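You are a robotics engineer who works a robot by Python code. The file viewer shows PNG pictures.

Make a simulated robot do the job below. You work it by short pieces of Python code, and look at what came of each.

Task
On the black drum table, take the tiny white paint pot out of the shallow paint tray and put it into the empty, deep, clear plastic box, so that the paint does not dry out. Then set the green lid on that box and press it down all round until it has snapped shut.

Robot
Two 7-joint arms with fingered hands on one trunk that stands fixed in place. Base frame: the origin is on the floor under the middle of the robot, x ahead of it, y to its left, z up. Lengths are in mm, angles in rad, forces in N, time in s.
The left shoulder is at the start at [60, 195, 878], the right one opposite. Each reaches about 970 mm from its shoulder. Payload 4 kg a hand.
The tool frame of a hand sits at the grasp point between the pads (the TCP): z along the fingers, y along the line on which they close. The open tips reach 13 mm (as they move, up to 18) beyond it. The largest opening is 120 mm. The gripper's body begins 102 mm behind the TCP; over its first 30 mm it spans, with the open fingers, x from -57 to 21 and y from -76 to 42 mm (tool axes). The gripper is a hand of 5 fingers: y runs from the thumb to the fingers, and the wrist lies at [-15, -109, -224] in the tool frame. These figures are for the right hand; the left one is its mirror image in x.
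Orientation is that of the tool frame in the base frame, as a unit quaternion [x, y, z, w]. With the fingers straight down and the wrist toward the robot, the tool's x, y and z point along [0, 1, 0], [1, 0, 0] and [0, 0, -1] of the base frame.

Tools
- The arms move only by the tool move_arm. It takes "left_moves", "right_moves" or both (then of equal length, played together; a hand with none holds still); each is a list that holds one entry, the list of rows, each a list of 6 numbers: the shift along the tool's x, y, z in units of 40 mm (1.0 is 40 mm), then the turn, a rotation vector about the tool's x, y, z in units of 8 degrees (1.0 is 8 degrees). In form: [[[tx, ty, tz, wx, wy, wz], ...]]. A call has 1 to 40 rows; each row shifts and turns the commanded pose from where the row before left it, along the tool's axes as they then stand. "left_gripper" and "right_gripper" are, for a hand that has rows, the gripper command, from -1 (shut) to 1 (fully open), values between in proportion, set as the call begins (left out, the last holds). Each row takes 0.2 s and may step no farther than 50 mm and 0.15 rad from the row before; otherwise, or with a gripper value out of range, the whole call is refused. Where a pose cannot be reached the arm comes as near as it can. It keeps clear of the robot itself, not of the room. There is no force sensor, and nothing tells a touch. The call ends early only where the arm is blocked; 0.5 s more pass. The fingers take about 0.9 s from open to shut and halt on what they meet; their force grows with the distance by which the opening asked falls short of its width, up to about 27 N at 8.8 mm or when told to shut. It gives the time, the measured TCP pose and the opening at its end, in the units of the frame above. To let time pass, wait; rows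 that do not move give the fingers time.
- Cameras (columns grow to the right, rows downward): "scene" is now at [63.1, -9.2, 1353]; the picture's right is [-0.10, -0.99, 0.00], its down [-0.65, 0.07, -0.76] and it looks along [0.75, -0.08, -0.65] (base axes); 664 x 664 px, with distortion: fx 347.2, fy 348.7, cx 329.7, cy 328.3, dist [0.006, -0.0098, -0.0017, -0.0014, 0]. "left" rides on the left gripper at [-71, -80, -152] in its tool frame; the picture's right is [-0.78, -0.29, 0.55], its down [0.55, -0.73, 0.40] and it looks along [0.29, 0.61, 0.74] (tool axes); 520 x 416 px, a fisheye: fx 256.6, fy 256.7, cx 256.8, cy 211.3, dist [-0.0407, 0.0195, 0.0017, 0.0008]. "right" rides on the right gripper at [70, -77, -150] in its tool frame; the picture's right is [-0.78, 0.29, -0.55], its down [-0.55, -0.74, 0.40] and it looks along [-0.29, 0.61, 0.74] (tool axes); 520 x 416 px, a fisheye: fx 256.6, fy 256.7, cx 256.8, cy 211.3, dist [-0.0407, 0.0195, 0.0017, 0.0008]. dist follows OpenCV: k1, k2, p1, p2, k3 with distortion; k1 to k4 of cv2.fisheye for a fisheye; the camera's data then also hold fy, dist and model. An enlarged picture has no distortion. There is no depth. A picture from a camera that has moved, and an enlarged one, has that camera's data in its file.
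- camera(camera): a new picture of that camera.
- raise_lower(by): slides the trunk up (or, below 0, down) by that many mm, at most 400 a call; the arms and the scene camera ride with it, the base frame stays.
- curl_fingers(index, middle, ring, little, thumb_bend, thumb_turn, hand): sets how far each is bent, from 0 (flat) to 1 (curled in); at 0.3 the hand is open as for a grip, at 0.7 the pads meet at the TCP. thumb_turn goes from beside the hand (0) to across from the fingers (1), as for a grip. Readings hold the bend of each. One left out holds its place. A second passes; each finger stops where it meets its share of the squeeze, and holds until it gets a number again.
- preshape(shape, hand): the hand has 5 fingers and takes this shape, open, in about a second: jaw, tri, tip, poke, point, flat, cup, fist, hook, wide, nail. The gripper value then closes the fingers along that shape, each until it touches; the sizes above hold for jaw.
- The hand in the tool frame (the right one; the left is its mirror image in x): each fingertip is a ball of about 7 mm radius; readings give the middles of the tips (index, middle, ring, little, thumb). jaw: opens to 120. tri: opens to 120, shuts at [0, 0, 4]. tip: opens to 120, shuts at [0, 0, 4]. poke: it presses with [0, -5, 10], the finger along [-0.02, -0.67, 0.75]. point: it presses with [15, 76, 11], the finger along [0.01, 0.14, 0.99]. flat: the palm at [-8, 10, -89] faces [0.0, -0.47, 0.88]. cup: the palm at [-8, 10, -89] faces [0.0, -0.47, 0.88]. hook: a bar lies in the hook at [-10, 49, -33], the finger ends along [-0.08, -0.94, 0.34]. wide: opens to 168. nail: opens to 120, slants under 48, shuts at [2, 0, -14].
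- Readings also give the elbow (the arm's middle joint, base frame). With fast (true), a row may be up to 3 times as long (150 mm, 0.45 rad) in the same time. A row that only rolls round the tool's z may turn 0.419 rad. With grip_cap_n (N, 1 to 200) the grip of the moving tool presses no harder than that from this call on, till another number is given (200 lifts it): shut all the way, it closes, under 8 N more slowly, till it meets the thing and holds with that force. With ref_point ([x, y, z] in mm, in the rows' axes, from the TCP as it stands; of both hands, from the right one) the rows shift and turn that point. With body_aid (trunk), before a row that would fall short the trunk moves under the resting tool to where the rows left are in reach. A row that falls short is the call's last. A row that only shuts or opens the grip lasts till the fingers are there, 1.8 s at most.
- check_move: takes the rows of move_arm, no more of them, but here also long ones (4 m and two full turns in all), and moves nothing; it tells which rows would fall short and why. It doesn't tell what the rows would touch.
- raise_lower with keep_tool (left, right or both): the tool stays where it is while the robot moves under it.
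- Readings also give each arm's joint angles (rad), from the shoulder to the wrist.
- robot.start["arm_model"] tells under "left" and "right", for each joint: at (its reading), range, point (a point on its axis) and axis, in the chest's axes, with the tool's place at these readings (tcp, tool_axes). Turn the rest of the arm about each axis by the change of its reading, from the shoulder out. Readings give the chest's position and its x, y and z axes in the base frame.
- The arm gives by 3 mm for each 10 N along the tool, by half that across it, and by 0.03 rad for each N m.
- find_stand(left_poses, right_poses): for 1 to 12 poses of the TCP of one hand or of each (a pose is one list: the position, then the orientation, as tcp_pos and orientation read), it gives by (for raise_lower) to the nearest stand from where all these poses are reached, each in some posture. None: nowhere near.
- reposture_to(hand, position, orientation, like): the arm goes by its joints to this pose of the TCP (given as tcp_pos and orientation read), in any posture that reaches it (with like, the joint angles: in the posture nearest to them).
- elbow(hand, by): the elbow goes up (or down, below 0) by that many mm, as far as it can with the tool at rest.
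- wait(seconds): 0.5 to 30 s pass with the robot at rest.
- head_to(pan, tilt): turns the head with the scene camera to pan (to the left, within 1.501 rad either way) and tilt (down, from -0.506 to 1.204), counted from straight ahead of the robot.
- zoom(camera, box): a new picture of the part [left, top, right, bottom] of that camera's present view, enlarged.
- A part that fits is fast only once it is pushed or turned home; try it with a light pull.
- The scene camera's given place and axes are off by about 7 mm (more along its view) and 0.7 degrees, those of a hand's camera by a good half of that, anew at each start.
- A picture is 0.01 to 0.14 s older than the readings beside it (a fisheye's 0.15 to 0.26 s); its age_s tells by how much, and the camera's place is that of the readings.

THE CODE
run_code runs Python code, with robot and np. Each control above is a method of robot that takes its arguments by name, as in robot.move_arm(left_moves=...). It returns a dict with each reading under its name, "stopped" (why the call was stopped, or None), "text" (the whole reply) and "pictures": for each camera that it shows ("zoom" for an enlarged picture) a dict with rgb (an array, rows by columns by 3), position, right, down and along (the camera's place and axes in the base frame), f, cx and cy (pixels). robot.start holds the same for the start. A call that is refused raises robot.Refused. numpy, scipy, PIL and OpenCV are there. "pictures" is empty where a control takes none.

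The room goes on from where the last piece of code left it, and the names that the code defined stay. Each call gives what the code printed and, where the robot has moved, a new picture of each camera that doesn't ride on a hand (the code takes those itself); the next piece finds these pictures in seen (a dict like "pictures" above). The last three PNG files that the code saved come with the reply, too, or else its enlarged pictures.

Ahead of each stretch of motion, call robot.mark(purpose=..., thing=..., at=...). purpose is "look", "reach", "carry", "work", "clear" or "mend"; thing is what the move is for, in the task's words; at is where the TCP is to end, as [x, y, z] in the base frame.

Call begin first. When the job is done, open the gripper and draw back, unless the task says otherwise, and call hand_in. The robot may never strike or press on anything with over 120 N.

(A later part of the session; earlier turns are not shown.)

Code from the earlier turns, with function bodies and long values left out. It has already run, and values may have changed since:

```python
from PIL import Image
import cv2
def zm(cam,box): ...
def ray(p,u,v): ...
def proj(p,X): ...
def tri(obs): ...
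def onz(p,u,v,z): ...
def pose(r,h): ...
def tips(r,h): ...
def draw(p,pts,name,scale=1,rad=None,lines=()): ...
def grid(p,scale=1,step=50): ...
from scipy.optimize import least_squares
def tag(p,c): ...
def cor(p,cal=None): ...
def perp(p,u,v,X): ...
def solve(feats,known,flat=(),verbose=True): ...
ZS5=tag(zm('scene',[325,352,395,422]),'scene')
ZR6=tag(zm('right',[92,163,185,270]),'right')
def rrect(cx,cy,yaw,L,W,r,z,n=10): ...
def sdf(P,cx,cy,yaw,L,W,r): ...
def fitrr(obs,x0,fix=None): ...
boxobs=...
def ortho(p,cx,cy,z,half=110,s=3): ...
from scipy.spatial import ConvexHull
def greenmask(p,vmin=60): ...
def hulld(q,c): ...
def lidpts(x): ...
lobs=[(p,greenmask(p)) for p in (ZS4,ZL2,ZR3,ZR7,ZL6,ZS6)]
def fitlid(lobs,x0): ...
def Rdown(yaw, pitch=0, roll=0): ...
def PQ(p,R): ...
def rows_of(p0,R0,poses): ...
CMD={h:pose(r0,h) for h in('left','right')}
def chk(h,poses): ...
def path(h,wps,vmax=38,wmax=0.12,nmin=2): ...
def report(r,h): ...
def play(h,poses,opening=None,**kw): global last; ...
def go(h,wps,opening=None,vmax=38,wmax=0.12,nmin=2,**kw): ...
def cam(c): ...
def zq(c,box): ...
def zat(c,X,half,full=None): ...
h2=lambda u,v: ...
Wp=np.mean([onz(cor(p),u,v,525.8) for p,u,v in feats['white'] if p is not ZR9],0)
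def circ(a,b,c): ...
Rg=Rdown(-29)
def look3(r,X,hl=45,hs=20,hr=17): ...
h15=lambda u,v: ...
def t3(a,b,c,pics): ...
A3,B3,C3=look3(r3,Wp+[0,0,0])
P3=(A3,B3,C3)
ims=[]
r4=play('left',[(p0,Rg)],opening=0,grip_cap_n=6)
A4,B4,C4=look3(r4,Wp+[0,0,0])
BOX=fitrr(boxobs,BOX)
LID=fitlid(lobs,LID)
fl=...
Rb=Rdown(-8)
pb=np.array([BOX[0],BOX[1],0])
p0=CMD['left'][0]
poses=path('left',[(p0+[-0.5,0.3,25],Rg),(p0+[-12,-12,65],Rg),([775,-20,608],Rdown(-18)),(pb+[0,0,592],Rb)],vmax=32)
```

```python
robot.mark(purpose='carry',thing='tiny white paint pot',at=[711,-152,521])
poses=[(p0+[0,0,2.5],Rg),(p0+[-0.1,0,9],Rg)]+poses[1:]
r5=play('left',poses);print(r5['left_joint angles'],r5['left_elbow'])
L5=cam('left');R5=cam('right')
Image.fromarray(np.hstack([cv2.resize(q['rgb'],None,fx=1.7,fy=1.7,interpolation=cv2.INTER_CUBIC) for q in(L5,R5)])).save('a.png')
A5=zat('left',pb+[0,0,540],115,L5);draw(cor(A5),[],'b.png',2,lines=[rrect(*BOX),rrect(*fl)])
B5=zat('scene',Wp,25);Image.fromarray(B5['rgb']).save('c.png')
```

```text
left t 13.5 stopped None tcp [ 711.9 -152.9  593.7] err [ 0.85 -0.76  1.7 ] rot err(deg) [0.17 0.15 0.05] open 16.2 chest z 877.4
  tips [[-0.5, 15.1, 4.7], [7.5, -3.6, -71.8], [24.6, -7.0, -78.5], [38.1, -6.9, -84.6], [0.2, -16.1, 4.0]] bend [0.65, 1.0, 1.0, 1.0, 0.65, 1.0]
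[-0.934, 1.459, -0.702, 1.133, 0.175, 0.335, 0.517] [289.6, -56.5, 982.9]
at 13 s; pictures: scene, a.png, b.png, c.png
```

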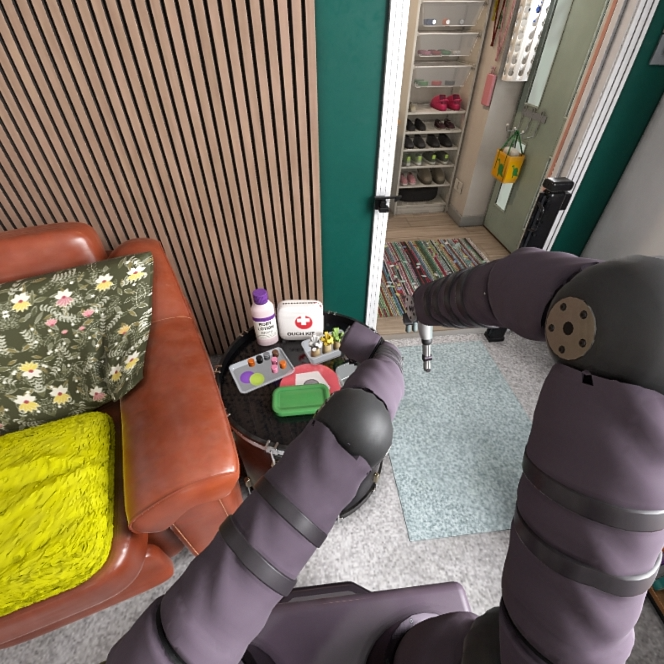

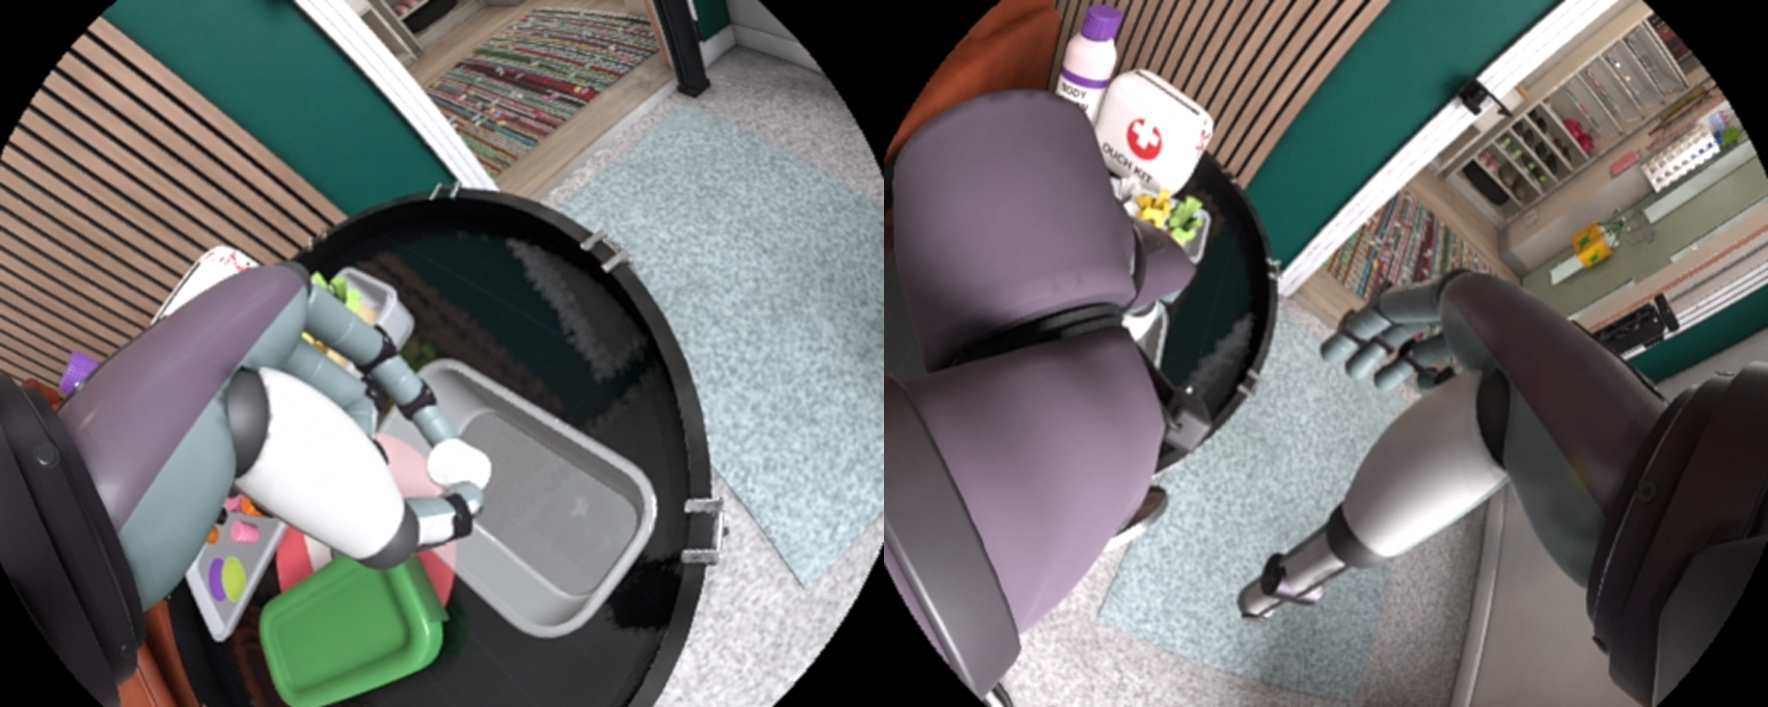

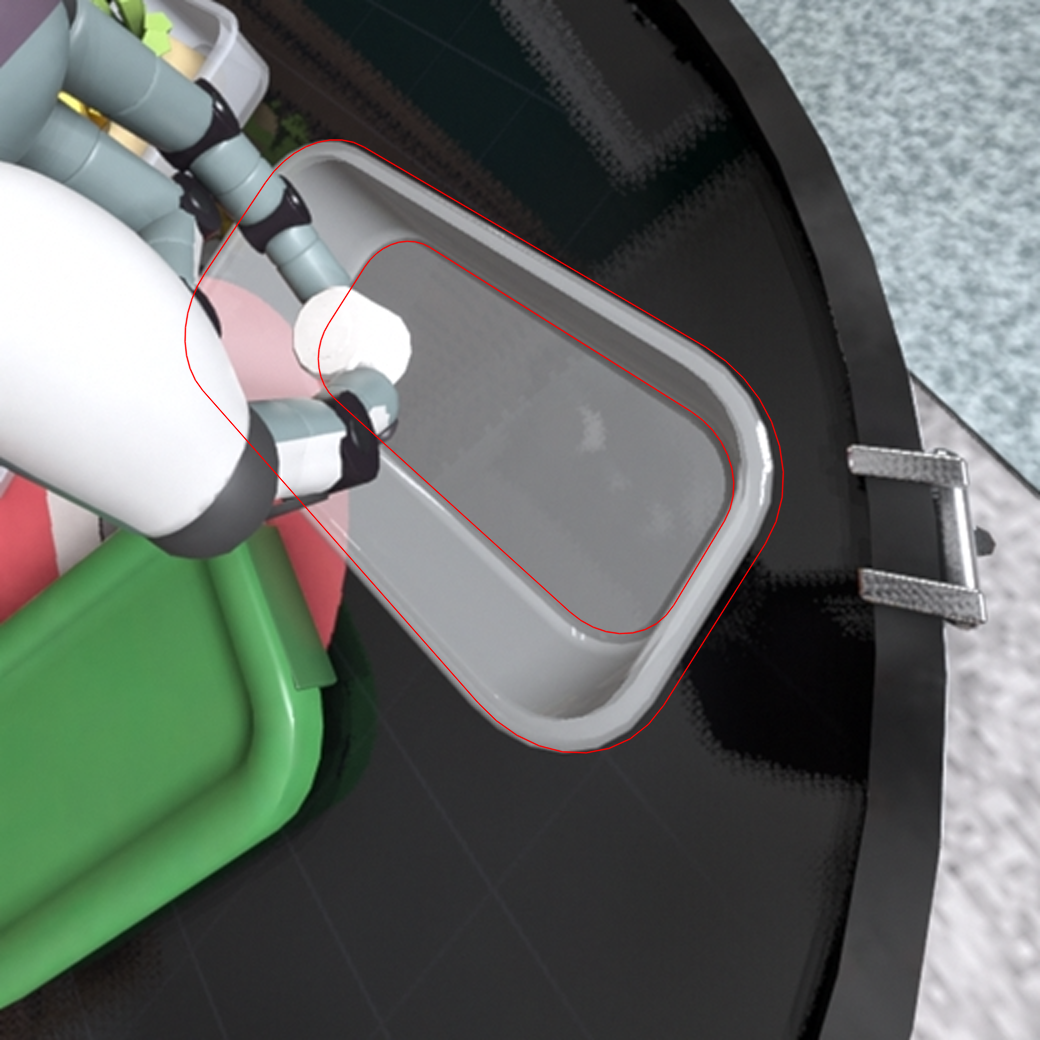

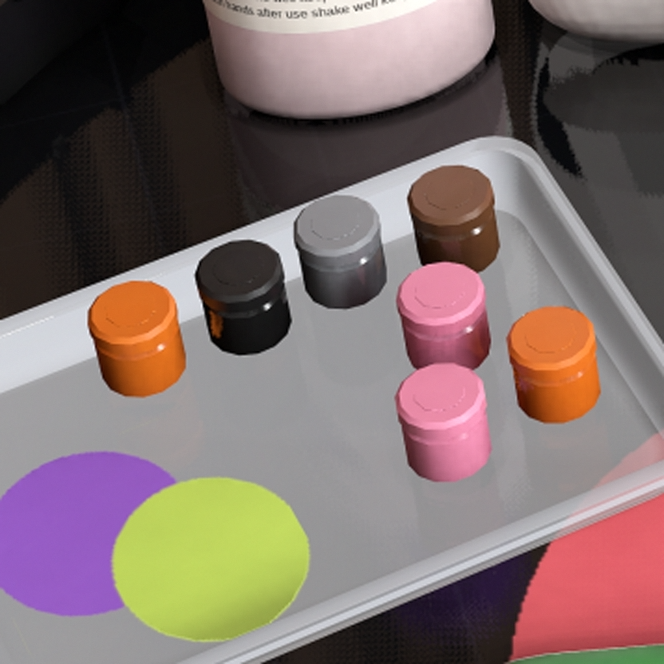

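```python
from scipy.ndimage import map_coordinates, gaussian_filter
def beadpts(x,rho=2.0):
    cx,cy,yaw,L,W,r,z=x[:7]
    return np.vstack([rrect(cx,cy,yaw,L-2*rho*(1-np.cos(a)),W-2*rho*(1-np.cos(a)),r-rho*(1-np.cos(a)),z+rho*np.sin(a)) for a in np.radians([-60,-30,0,30,60,90])])
def edges(p,x,rng=9,dark=70,n=160):
    q=cor(p);P=proj(q,beadpts(x));h=ConvexHull(P);V=P[np.r_[h.vertices,h.vertices[0]]]
    s=np.r_[0,np.cumsum(np.linalg.norm(np.diff(V,axis=0),axis=1))];t=np.linspace(0,s[-1],n,endpoint=False)
    C=np.c_[np.interp(t,s,V[:,0]),np.interp(t,s,V[:,1])];T=np.roll(C,-1,0)-np.roll(C,1,0);N=np.c_[T[:,1],-T[:,0]];N/=np.linalg.norm(N,axis=1)[:,None]
    N*=np.sign(((C-C.mean(0))*N).sum(1))[:,None]
    g=gaussian_filter(p['rgb'].astype(float).mean(2),0.7);out=[];d=np.arange(-rng,rng+.01,.25)
    for c,nn in zip(C,N):
        pts=c+d[:,None]*nn
        if pts.min()<2 or pts.max()>g.shape[0]-3: continue
        v=map_coordinates(g,[pts[:,1],pts[:,0]],order=1);dv=-np.gradient(v);k=np.argmax(dv)
        if v[-1]<dark and v[0]>v[-1]+45 and 4<k<len(d)-5 and v[min(k+10,len(d)-1)]<dark+10: out.append(pts[k])
    return np.array(out)
def fitbox(obs,x0):
    ob=[(cor(p),c,w) for p,c,w in obs]
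    def res(x):
        P=beadpts(x);out=[]
        for p,c,w in ob:
            sc=(np.array([x[0],x[1],x[6]])-p['position'])@p['along']/p['f']
            out+=list(hulld(proj(p,P),c)*sc*w)
        return np.array(out)
    s=least_squares(res,x0,loss='soft_l1',f_scale=0.3);print(np.round(s.x,3).tolist(),np.degrees(s.x[2]),np.median(np.abs(s.fun)))
    return s.x
x=np.array([711.3,-152,0.36,162,90,26,556])
for it in range(2):
    bobs=[(p,edges(p,x,rng),1) for p,rng in((ZS5,8),(ZR6,7),(A5,6))]
    x=fitbox(bobs,x)
BOX2=x
ims=[]
for p,c,w in bobs:
    im=draw(cor(p),[],None,lines=[rrect(*x)])
    for u,v in c: cv2.circle(im,(int(round(u)),int(round(v))),1,(255,255,0),-1)
    ims.append(cv2.resize(im,(640,640)))
Image.fromarray(np.hstack(ims)).save('a.png')
fl=fitrr([(ZS5,[(160,267),(200,250),(245,235),(280,233),(305,242),(325,265),(380,335),(440,413)]),(ZR6,[(235,143),(215,152),(200,170),(165,280),(130,385),(290,155),(335,166),(357,185),(364,210),(340,310),(315,420)]),(A5,[h2(*q) for q in[(400,241),(370,255),(400,462),(480,535),(570,614),(610,632),(645,630),(450,263),(560,333),(680,408)]])],fl)
```

```text
[710.411, -151.718, 0.353, 161.807, 90.109, 25.702, 557.728] 20.23608290222732 0.15692221315615956
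[710.186, -151.659, 0.353, 161.528, 90.161, 25.64, 558.17] 20.21192993413924 0.20366617642863194
[710.659, -151.916, 0.365, 135.577, 63.305, 19.034, 502.302] yaw deg 20.905113341426308 rms 0.5731070827259493
at 13 s; pictures: a.png
```

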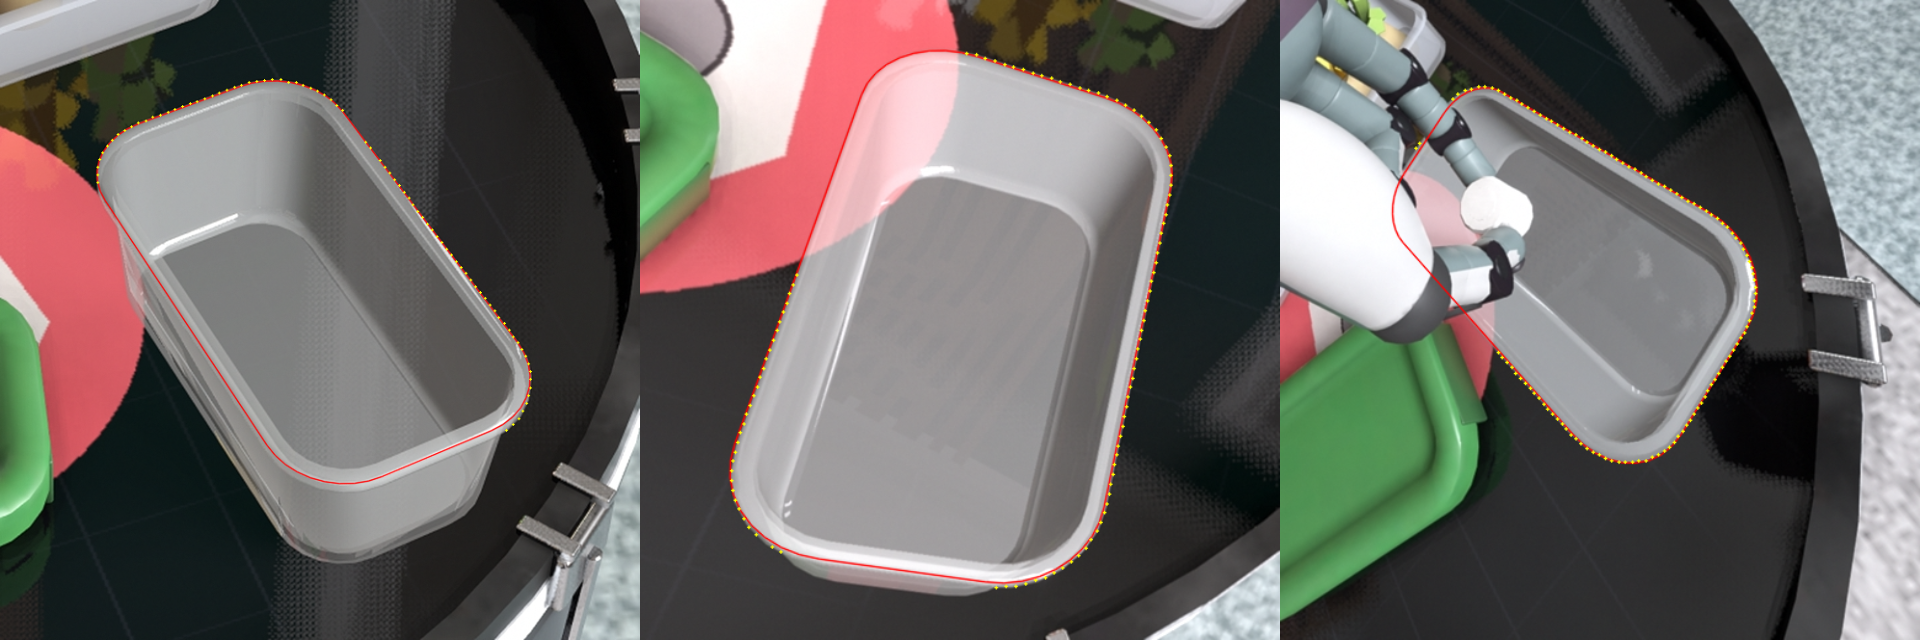

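```python
p0=CMD['left'][0];pe=np.array([712,-152.5,518.3])
r6=play('left',[(p0+(pe-p0)*f,Rb) for f in (0.1,0.32,0.58,0.8,0.92,0.975,1.0)])
L6=cam('left');A6=zat('left',pb+[0,0,520],125,L6);draw(cor(A6),[],'a.png',2,lines=[rrect(*BOX2),rrect(*fl)])
A6b=zat('left',pe+[0,0,-5],40,L6);Image.fromarray(np.hstack([A4['rgb'],A6b['rgb']])).save('b.png')
```

```text
left t 15.0 stopped None tcp [ 712.6 -153.   522.6] err [ 0.6 -0.5  4.3] rot err(deg) [-0.1  -0.24  0.13] open 17.1 chest z 877.5
  tips [[0.2, 15.7, 3.7], [7.5, -3.6, -71.8], [24.6, -7.0, -78.5], [38.1, -6.9, -84.6], [0.2, -16.1, 4.0]] bend [0.65, 1.0, 1.0, 1.0, 0.65, 1.0]
at 15 s; pictures: scene, a.png, b.png
```

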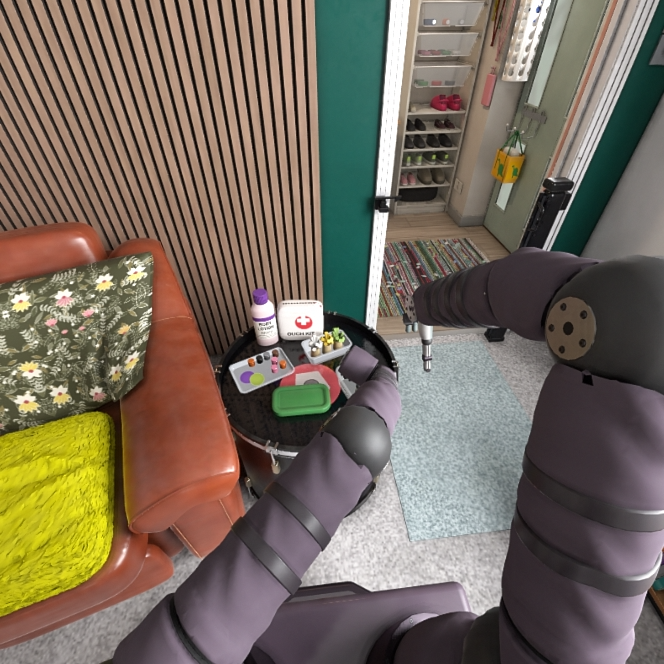

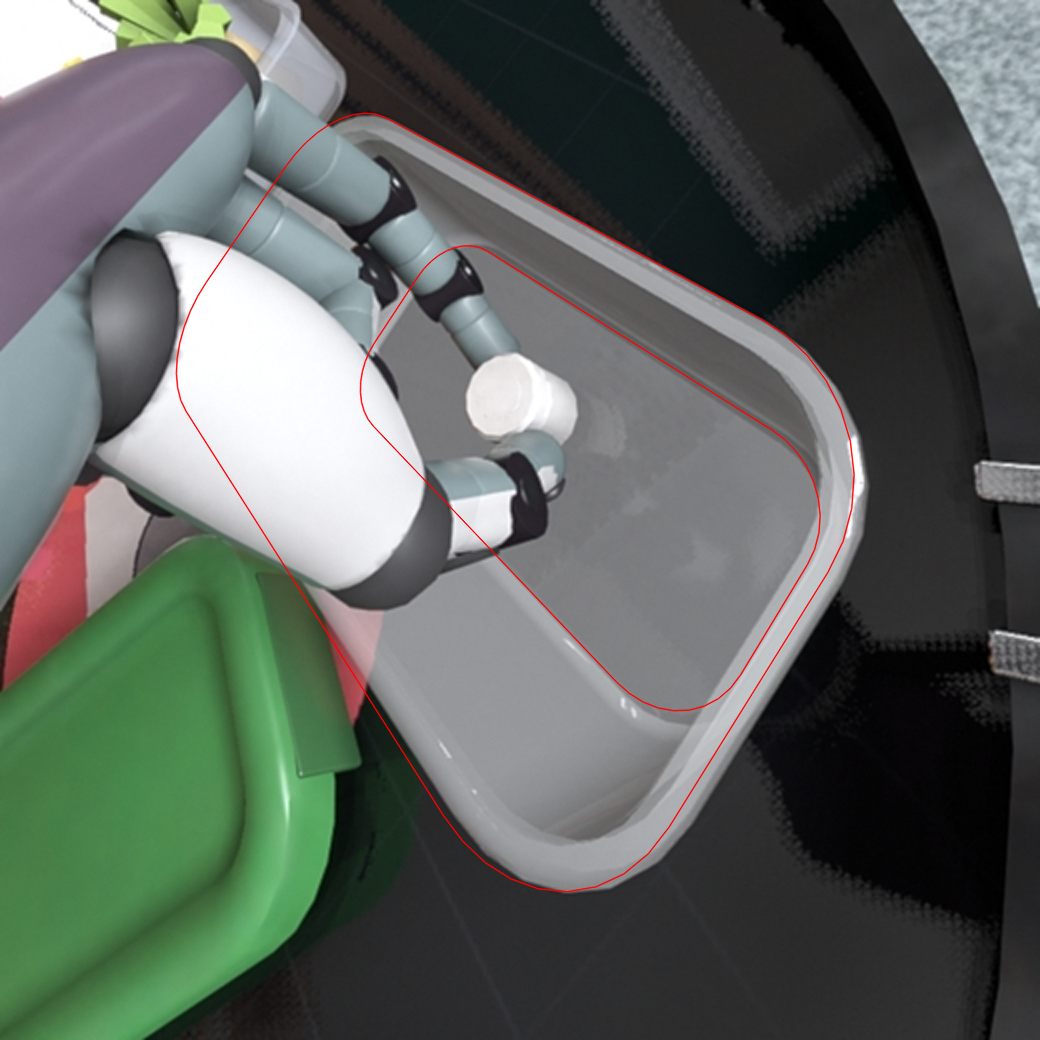

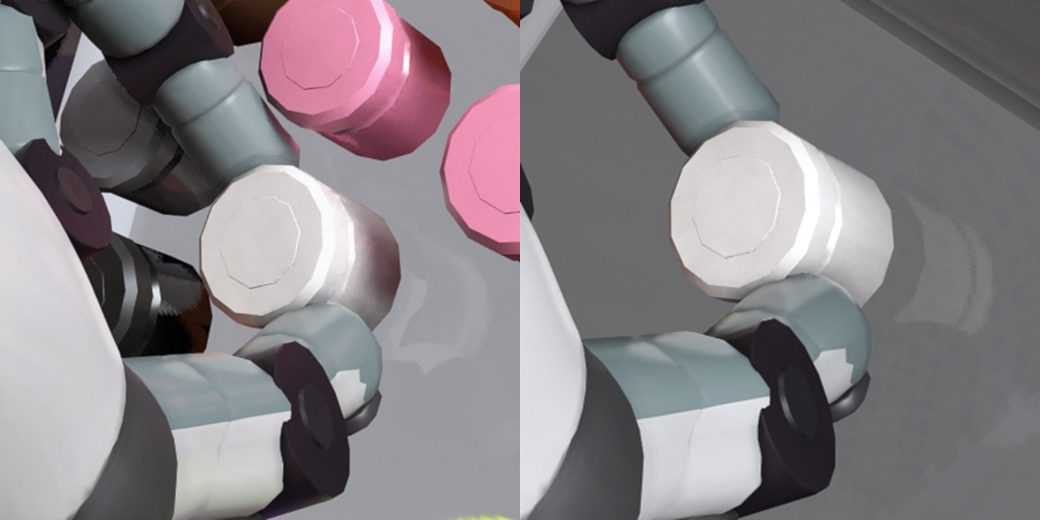

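```python
robot.mark(purpose='clear',thing='tiny white paint pot',at=[712,-152,590])
p0=CMD['left'][0]
r=play('left',[(p0+[0,0,2],Rb)],opening=36)
A7=zat('left',pe+[0,0,-5],60);Image.fromarray(A7['rgb']).save('a.png')
```

```text
left t 15.8 stopped None tcp [ 712.4 -151.4  521.5] err [0.4 1.1 1.2] rot err(deg) [-0.1  -0.24  0.13] open 33.3 chest z 877.4
  tips [[0.1, 23.7, 4.3], [7.7, -6.1, -65.5], [23.6, -8.0, -75.0], [37.5, -7.9, -80.4], [-0.3, -25.5, 3.5]] bend [0.59, 0.98, 1.0, 1.0, 0.6, 1.0]
at 16 s; pictures: scene, a.png
```

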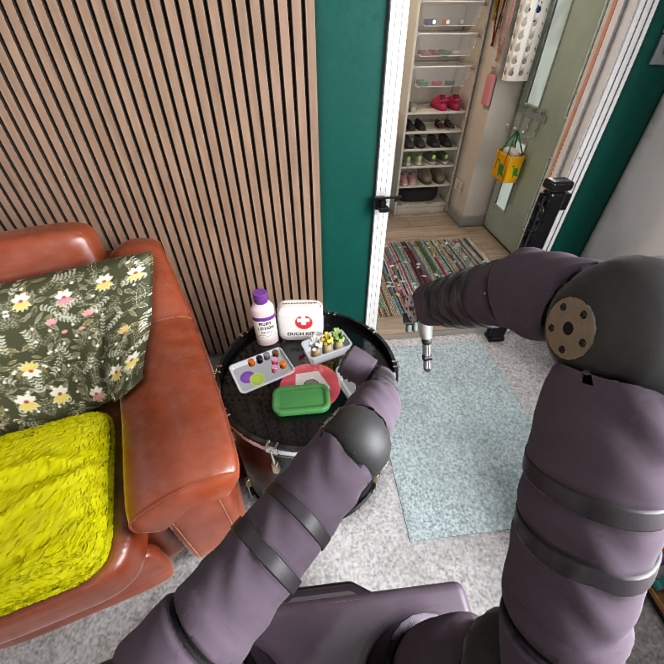

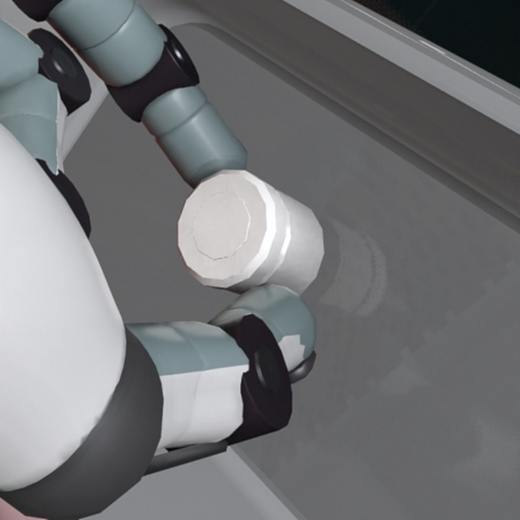

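```python
robot.mark(purpose='reach',thing='green lid',at=[695,19,522])
p0=CMD['left'][0];Rl=Rdown(0.1)
poses=path('left',[(p0+[0,0,35],Rb),(p0+[-1,6,68],Rb),([703,-70,600],Rdown(-4)),([694.5,19.3,572],Rl)],vmax=34)
print(np.array([p for p,R in poses]))
r=play('left',poses)
r8=robot.preshape(shape='jaw',hand='left');report(r8,'left');print(r8['left_joint angles'],r8['left_elbow'])
L8=cam('left');R8=cam('right')
Image.fromarray(np.hstack([cv2.resize(q['rgb'],None,fx=1.7,fy=1.7,interpolation=cv2.INTER_CUBIC) for q in(L8,R8)])).save('a.png')
A8=zat('left',[695,19,520],130,L8);draw(cor(A8),tips(r8,'left'),'b.png',2,7,lines=[rrect(*LID[:6],LID[6]),rrect(*LID[:6],LID[7]-3)])
B8=zat('scene',[710,-152,535],35);C8=zat('right',[710,-152,545],55,R8)
Image.fromarray(np.hstack([draw(cor(B8),[],None,lines=[rrect(*BOX2)]),draw(cor(C8),[],None,664/520,lines=[rrect(*BOX2)])])).save('c.png')
```

```text
[[ 712.   -152.5   528.25]
 [ 712.   -152.5   549.42]
 [ 711.4  -149.01  582.43]
 [ 709.47 -133.61  593.65]
 [ 705.97  -99.7   598.61]
 [ 702.58  -65.82  599.93]
 [ 699.71  -36.51  595.72]
 [ 697.     -7.98  585.92]
 [ 695.17   11.92  576.16]
 [ 694.5    19.3   572.  ]]
left t 18.5 stopped None tcp [693.4  19.8 573. ] err [-1.1  0.5  1. ] rot err(deg) [ 0.   -0.16  0.06] open 36.9 chest z 878.4
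  tips [[0.1, 24.6, 5.2], [8.0, -7.9, -56.0], [23.5, -9.8, -65.9], [37.1, -9.6, -73.1], [-0.1, -26.5, 4.4]] bend [0.58, 0.93, 0.95, 0.96, 0.58, 1.0]
left t 19.4 stopped None tcp [693.6  19.7 573. ] err [-0.9  0.4  1. ] rot err(deg) [ 0.   -0.16  0.06] open 106.6 chest z 878.4
  tips [[-6.6, 65.9, 4.7], [10.8, 59.3, 4.3], [26.4, 58.1, 0.5], [45.2, 59.3, -13.0], [-0.2, -66.4, 1.3]] bend [0.3, 0.35, 0.37, 0.37, 0.37, 0.99]
[-0.822, 1.264, -0.702, 1.532, 0.283, 0.065, 0.305] [312.6, -1.9, 1035.6]
at 21 s; pictures: scene, a.png, b.png, c.png
```

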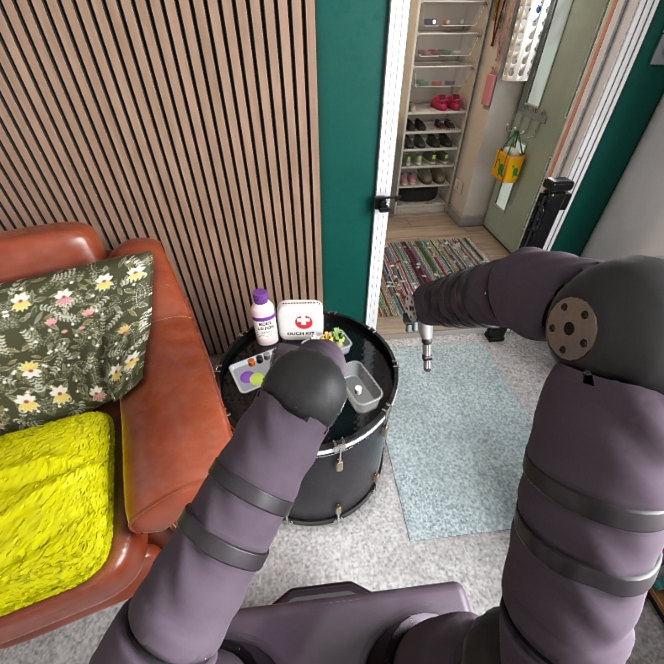

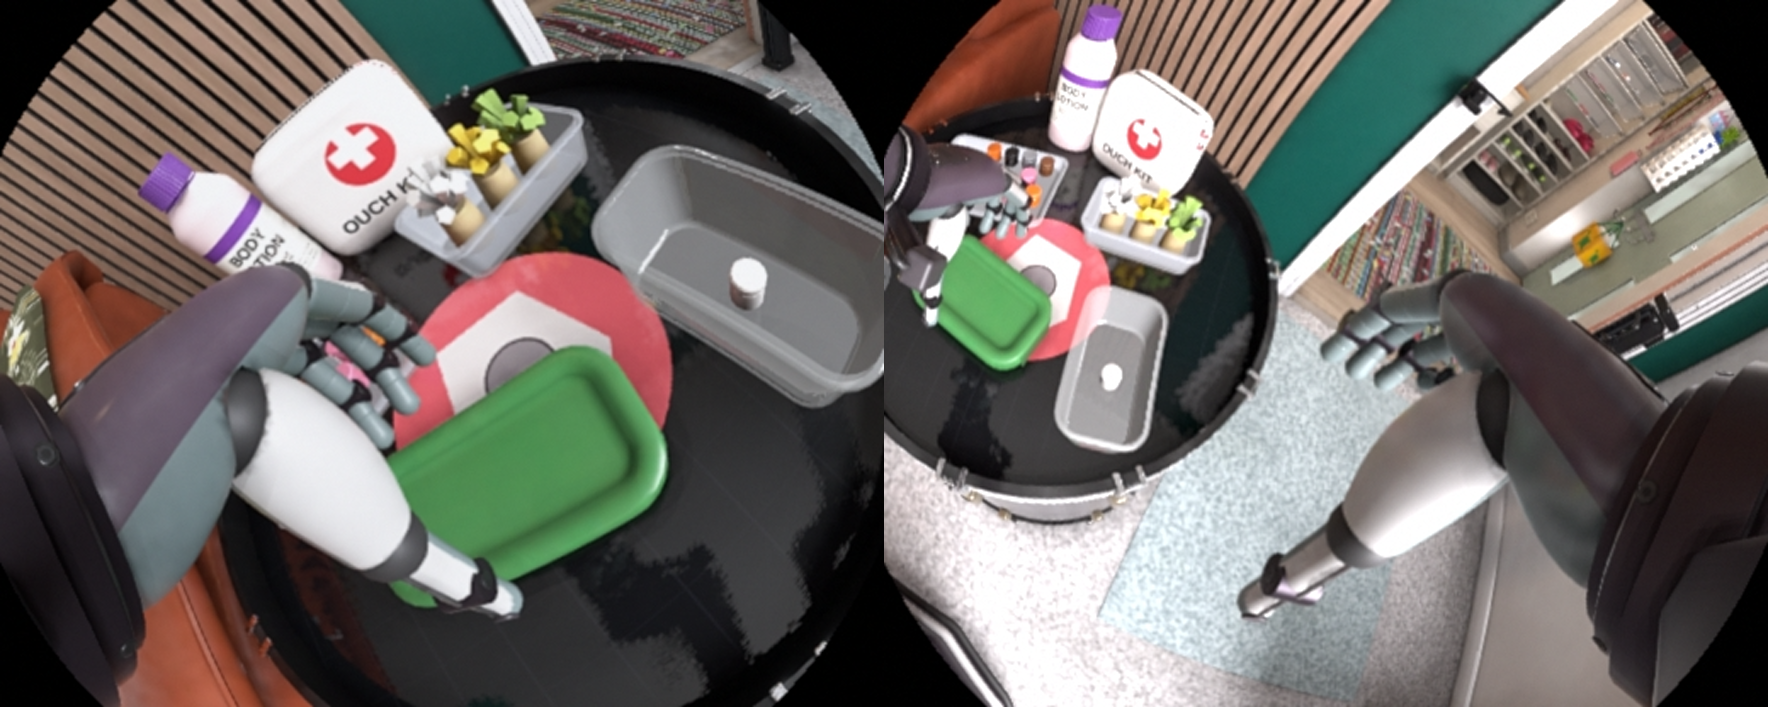

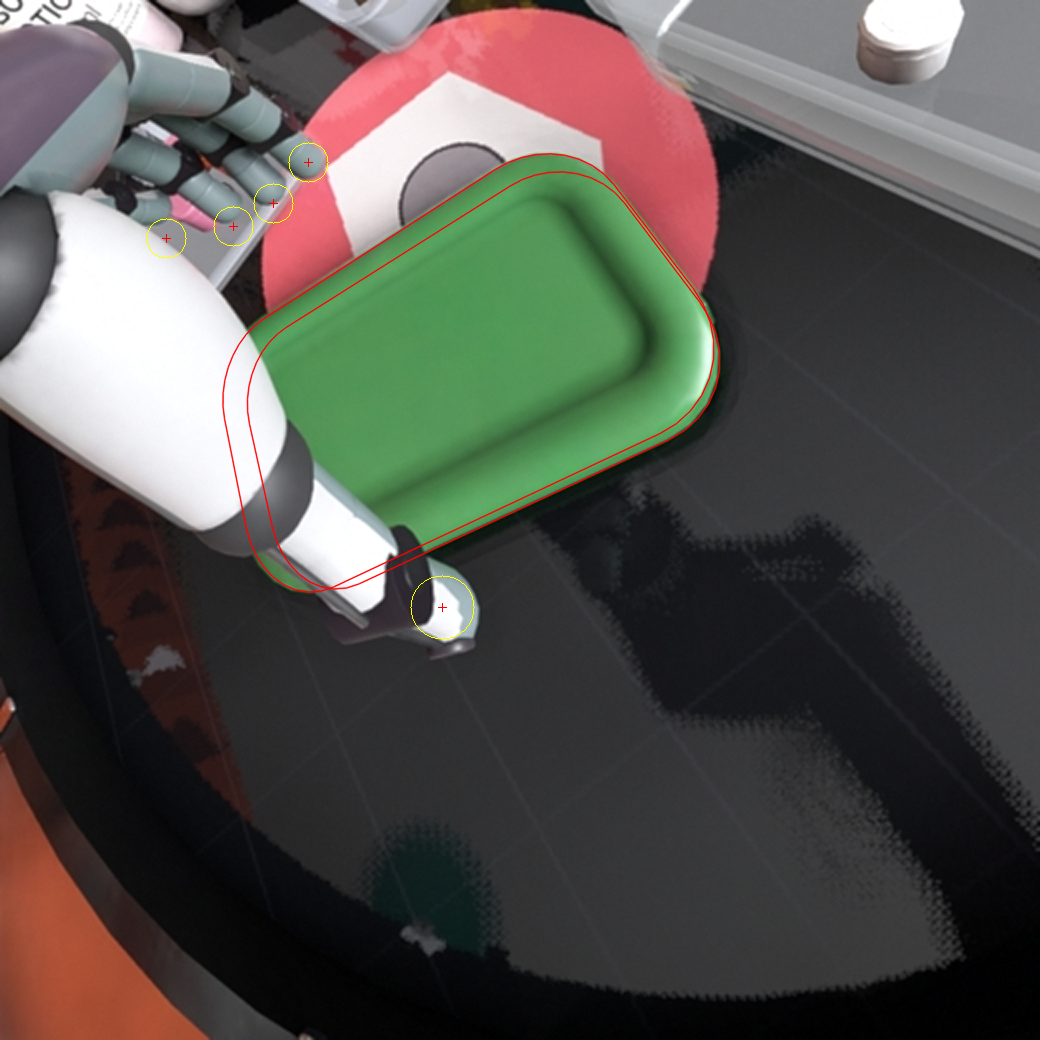

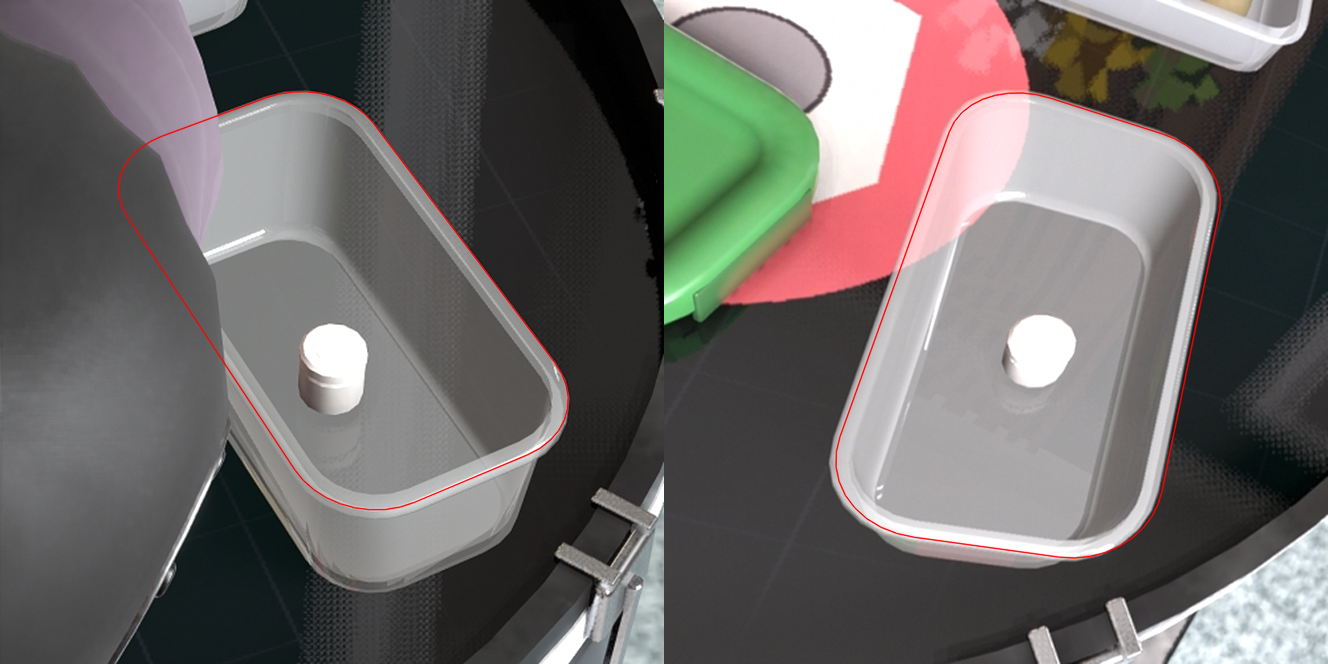

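```python
L8b=cam('left');A8b=zq('left',[340,70,520,250]);A8c=zq('left',[340,75,440,175])
p0=CMD['left'][0];pe=np.array([695.6,19.2,521.0])
r9=play('left',[(p0+(pe-p0)*f,Rl) for f in (0.15,0.45,0.75,0.93,1.0)],opening=120)
L9=cam('left');A9=zat('left',[695,19,520],135,L9);t=tips(r9,'left');print(t)
draw(cor(A9),t,'a.png',2,7,lines=[rrect(*LID[:6],LID[6]),rrect(*LID[:6],LID[7]-3)])
C9=zat('right',[700,19,525],60);draw(cor(C9),t,'b.png',2,7,lines=[rrect(*LID[:6],LID[6]),rrect(*LID[:6],LID[7]-3)])
draw(cor(A8b),[],'c.png',2,lines=[rrect(*BOX2)]);
```

```text
left t 24.3 stopped None tcp [694.6  19.5 523. ] err [-1.   0.3  2. ] rot err(deg) [ 0.   -0.16  0.06] open 110.5 chest z 878.4
  tips [[-6.6, 65.9, 4.7], [10.9, 67.2, 5.1], [27.8, 68.3, 0.6], [42.7, 67.0, -16.8], [-0.7, -65.7, 1.4]] bend [0.3, 0.3, 0.3, 0.31, 0.37, 0.97]
[[760.53  13.09 518.49]
 [761.78  30.59 518.09]
 [762.82  47.49 522.59]
 [761.43  62.39 539.99]
 [628.91  18.61 521.41]]
at 25 s; pictures: scene, a.png, b.png, c.png
```

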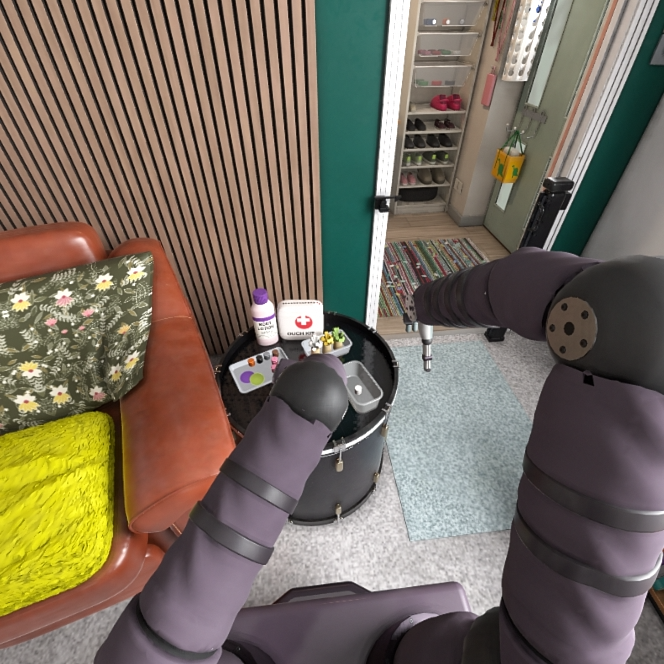

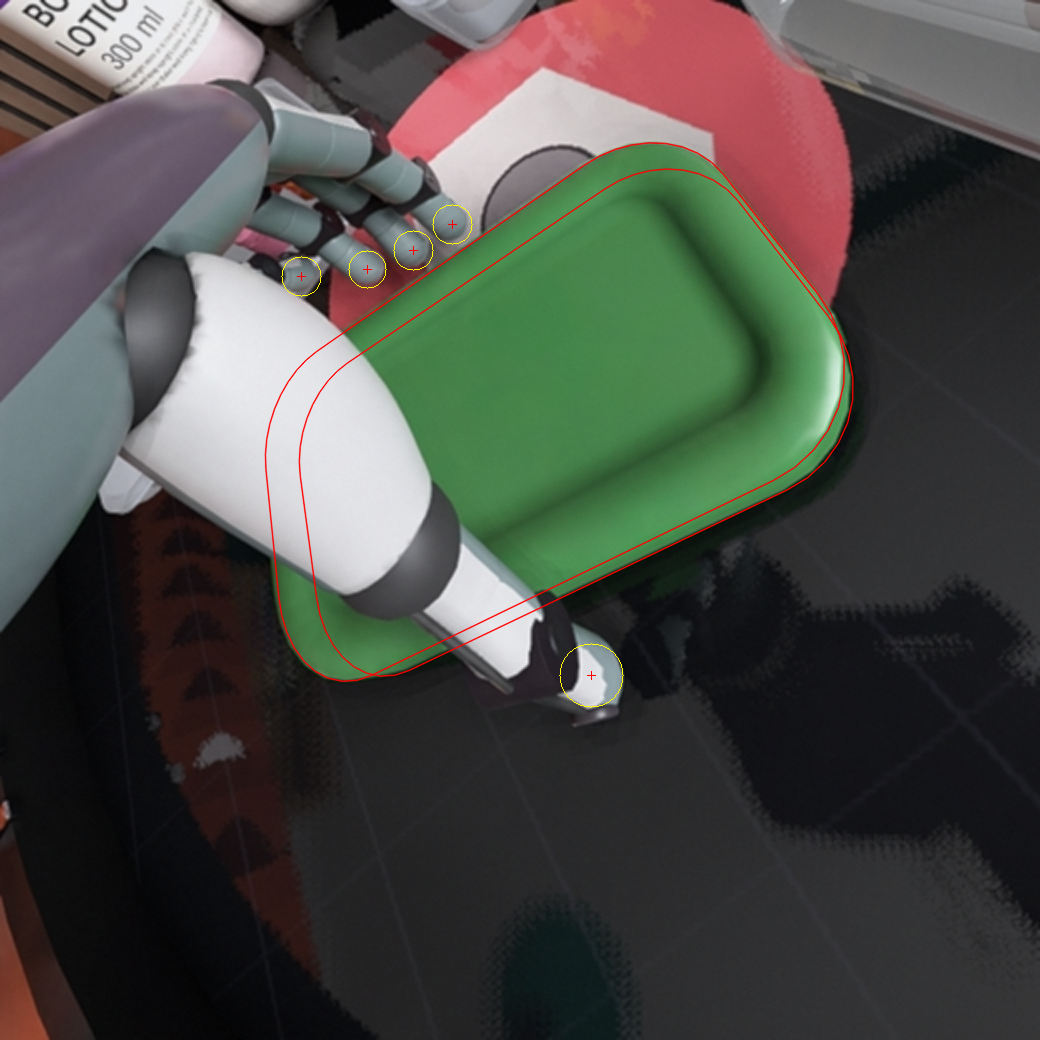

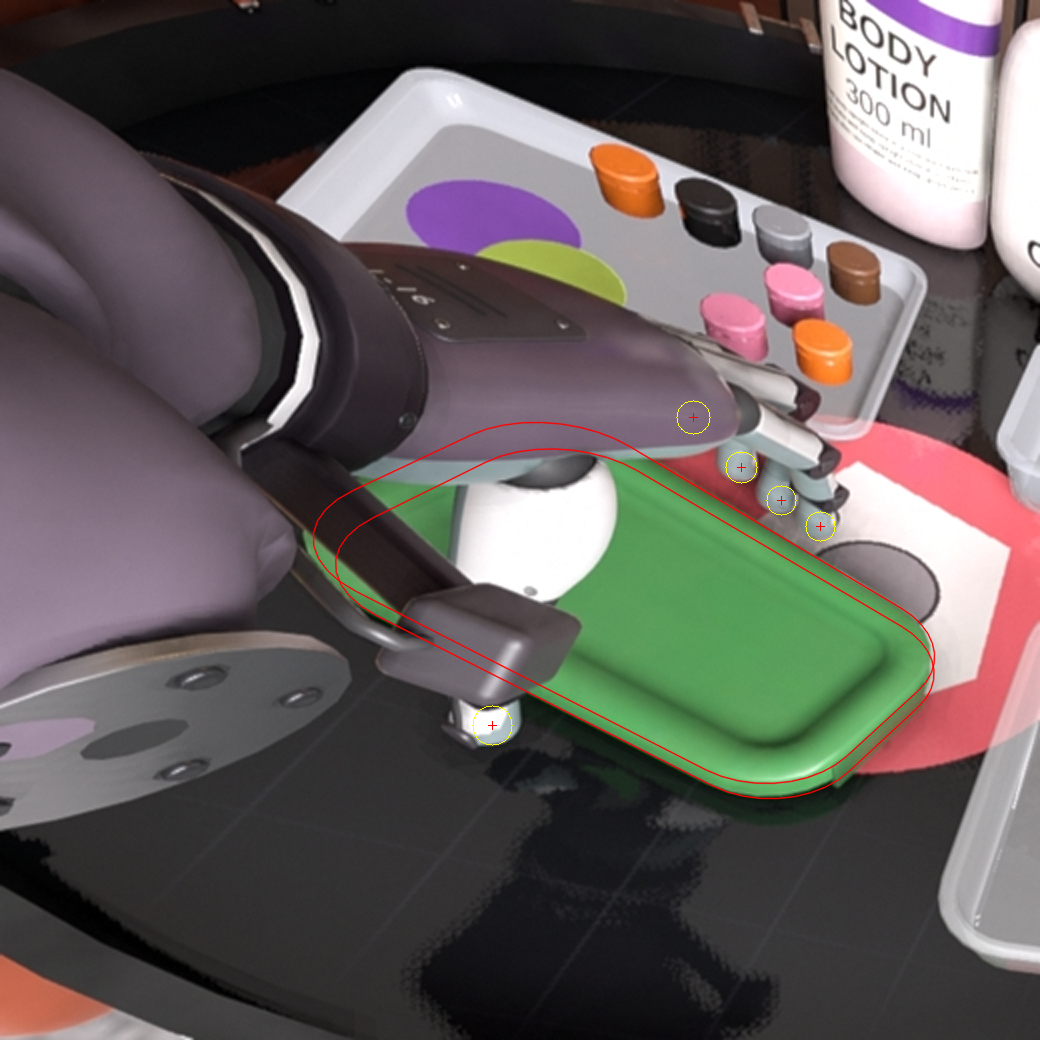

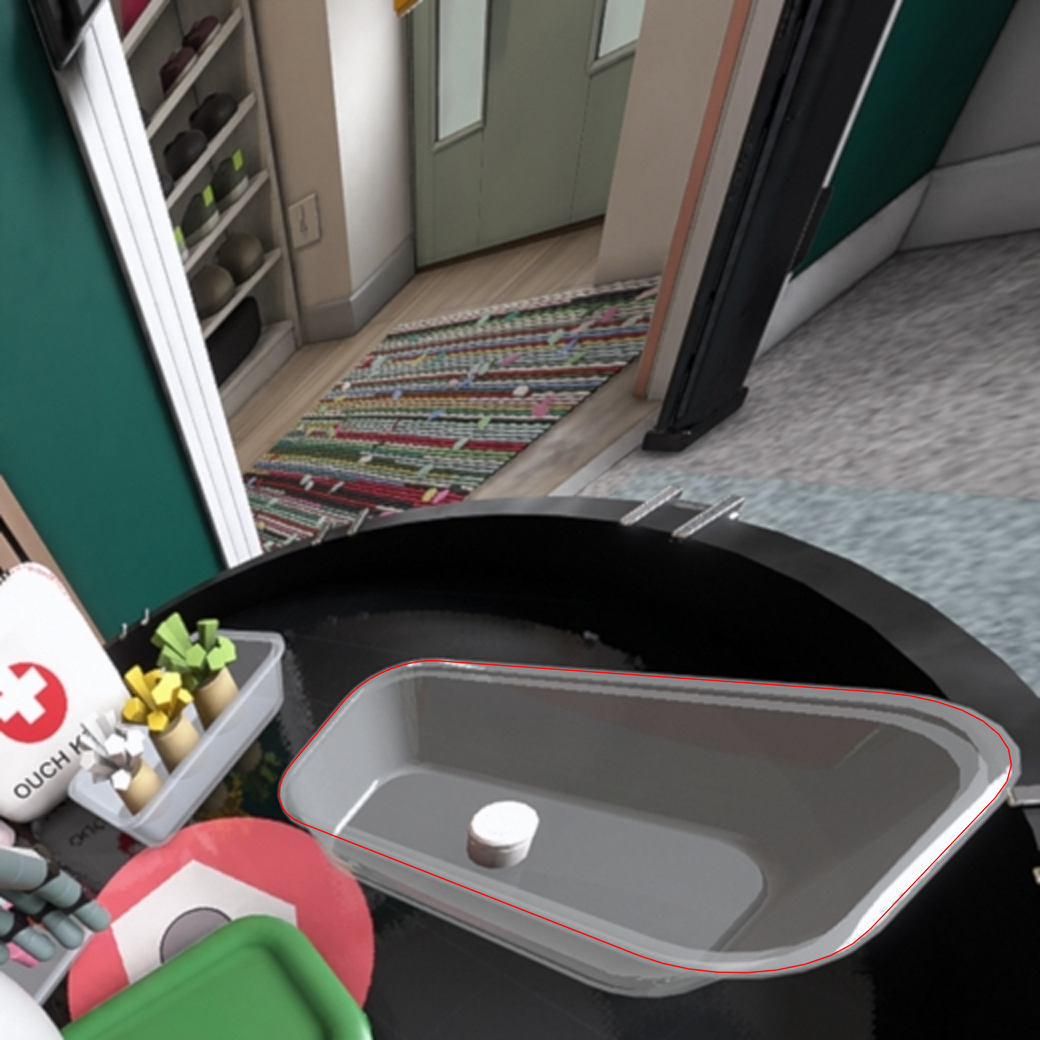

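```python
p0=CMD['left'][0]
r10=play('left',[(p0,Rl)],opening=0,grip_cap_n=12)
L10=cam('left');A10=zat('left',[695,19,520],135,L10);t=tips(r10,'left');print(t)
draw(cor(A10),t,'a.png',2,7,lines=[rrect(*LID[:6],LID[6]),rrect(*LID[:6],LID[7]-3)])
C10=zat('right',[700,19,525],60);draw(cor(C10),t,'b.png',2,7,lines=[rrect(*LID[:6],LID[6]),rrect(*LID[:6],LID[7]-3)]);
```

```text
left t 28.5 stopped None tcp [694.5  19.6 523. ] err [-1.1  0.4  2. ] rot err(deg) [ 0.   -0.16  0.06] open 98.2 chest z 878.4
  tips [[-6.2, 57.8, 5.0], [10.5, 57.9, 5.7], [28.2, 58.3, 0.1], [42.6, 57.2, -14.9], [0.1, -50.2, 3.9]] bend [0.36, 0.36, 0.37, 0.39, 0.39, 0.99]
[[752.33  13.56 518.16]
 [752.39  30.26 517.46]
 [752.72  47.96 523.06]
 [751.54  62.36 538.06]
 [644.31  19.56 518.96]]
at 28 s; pictures: scene, a.png, b.png
```

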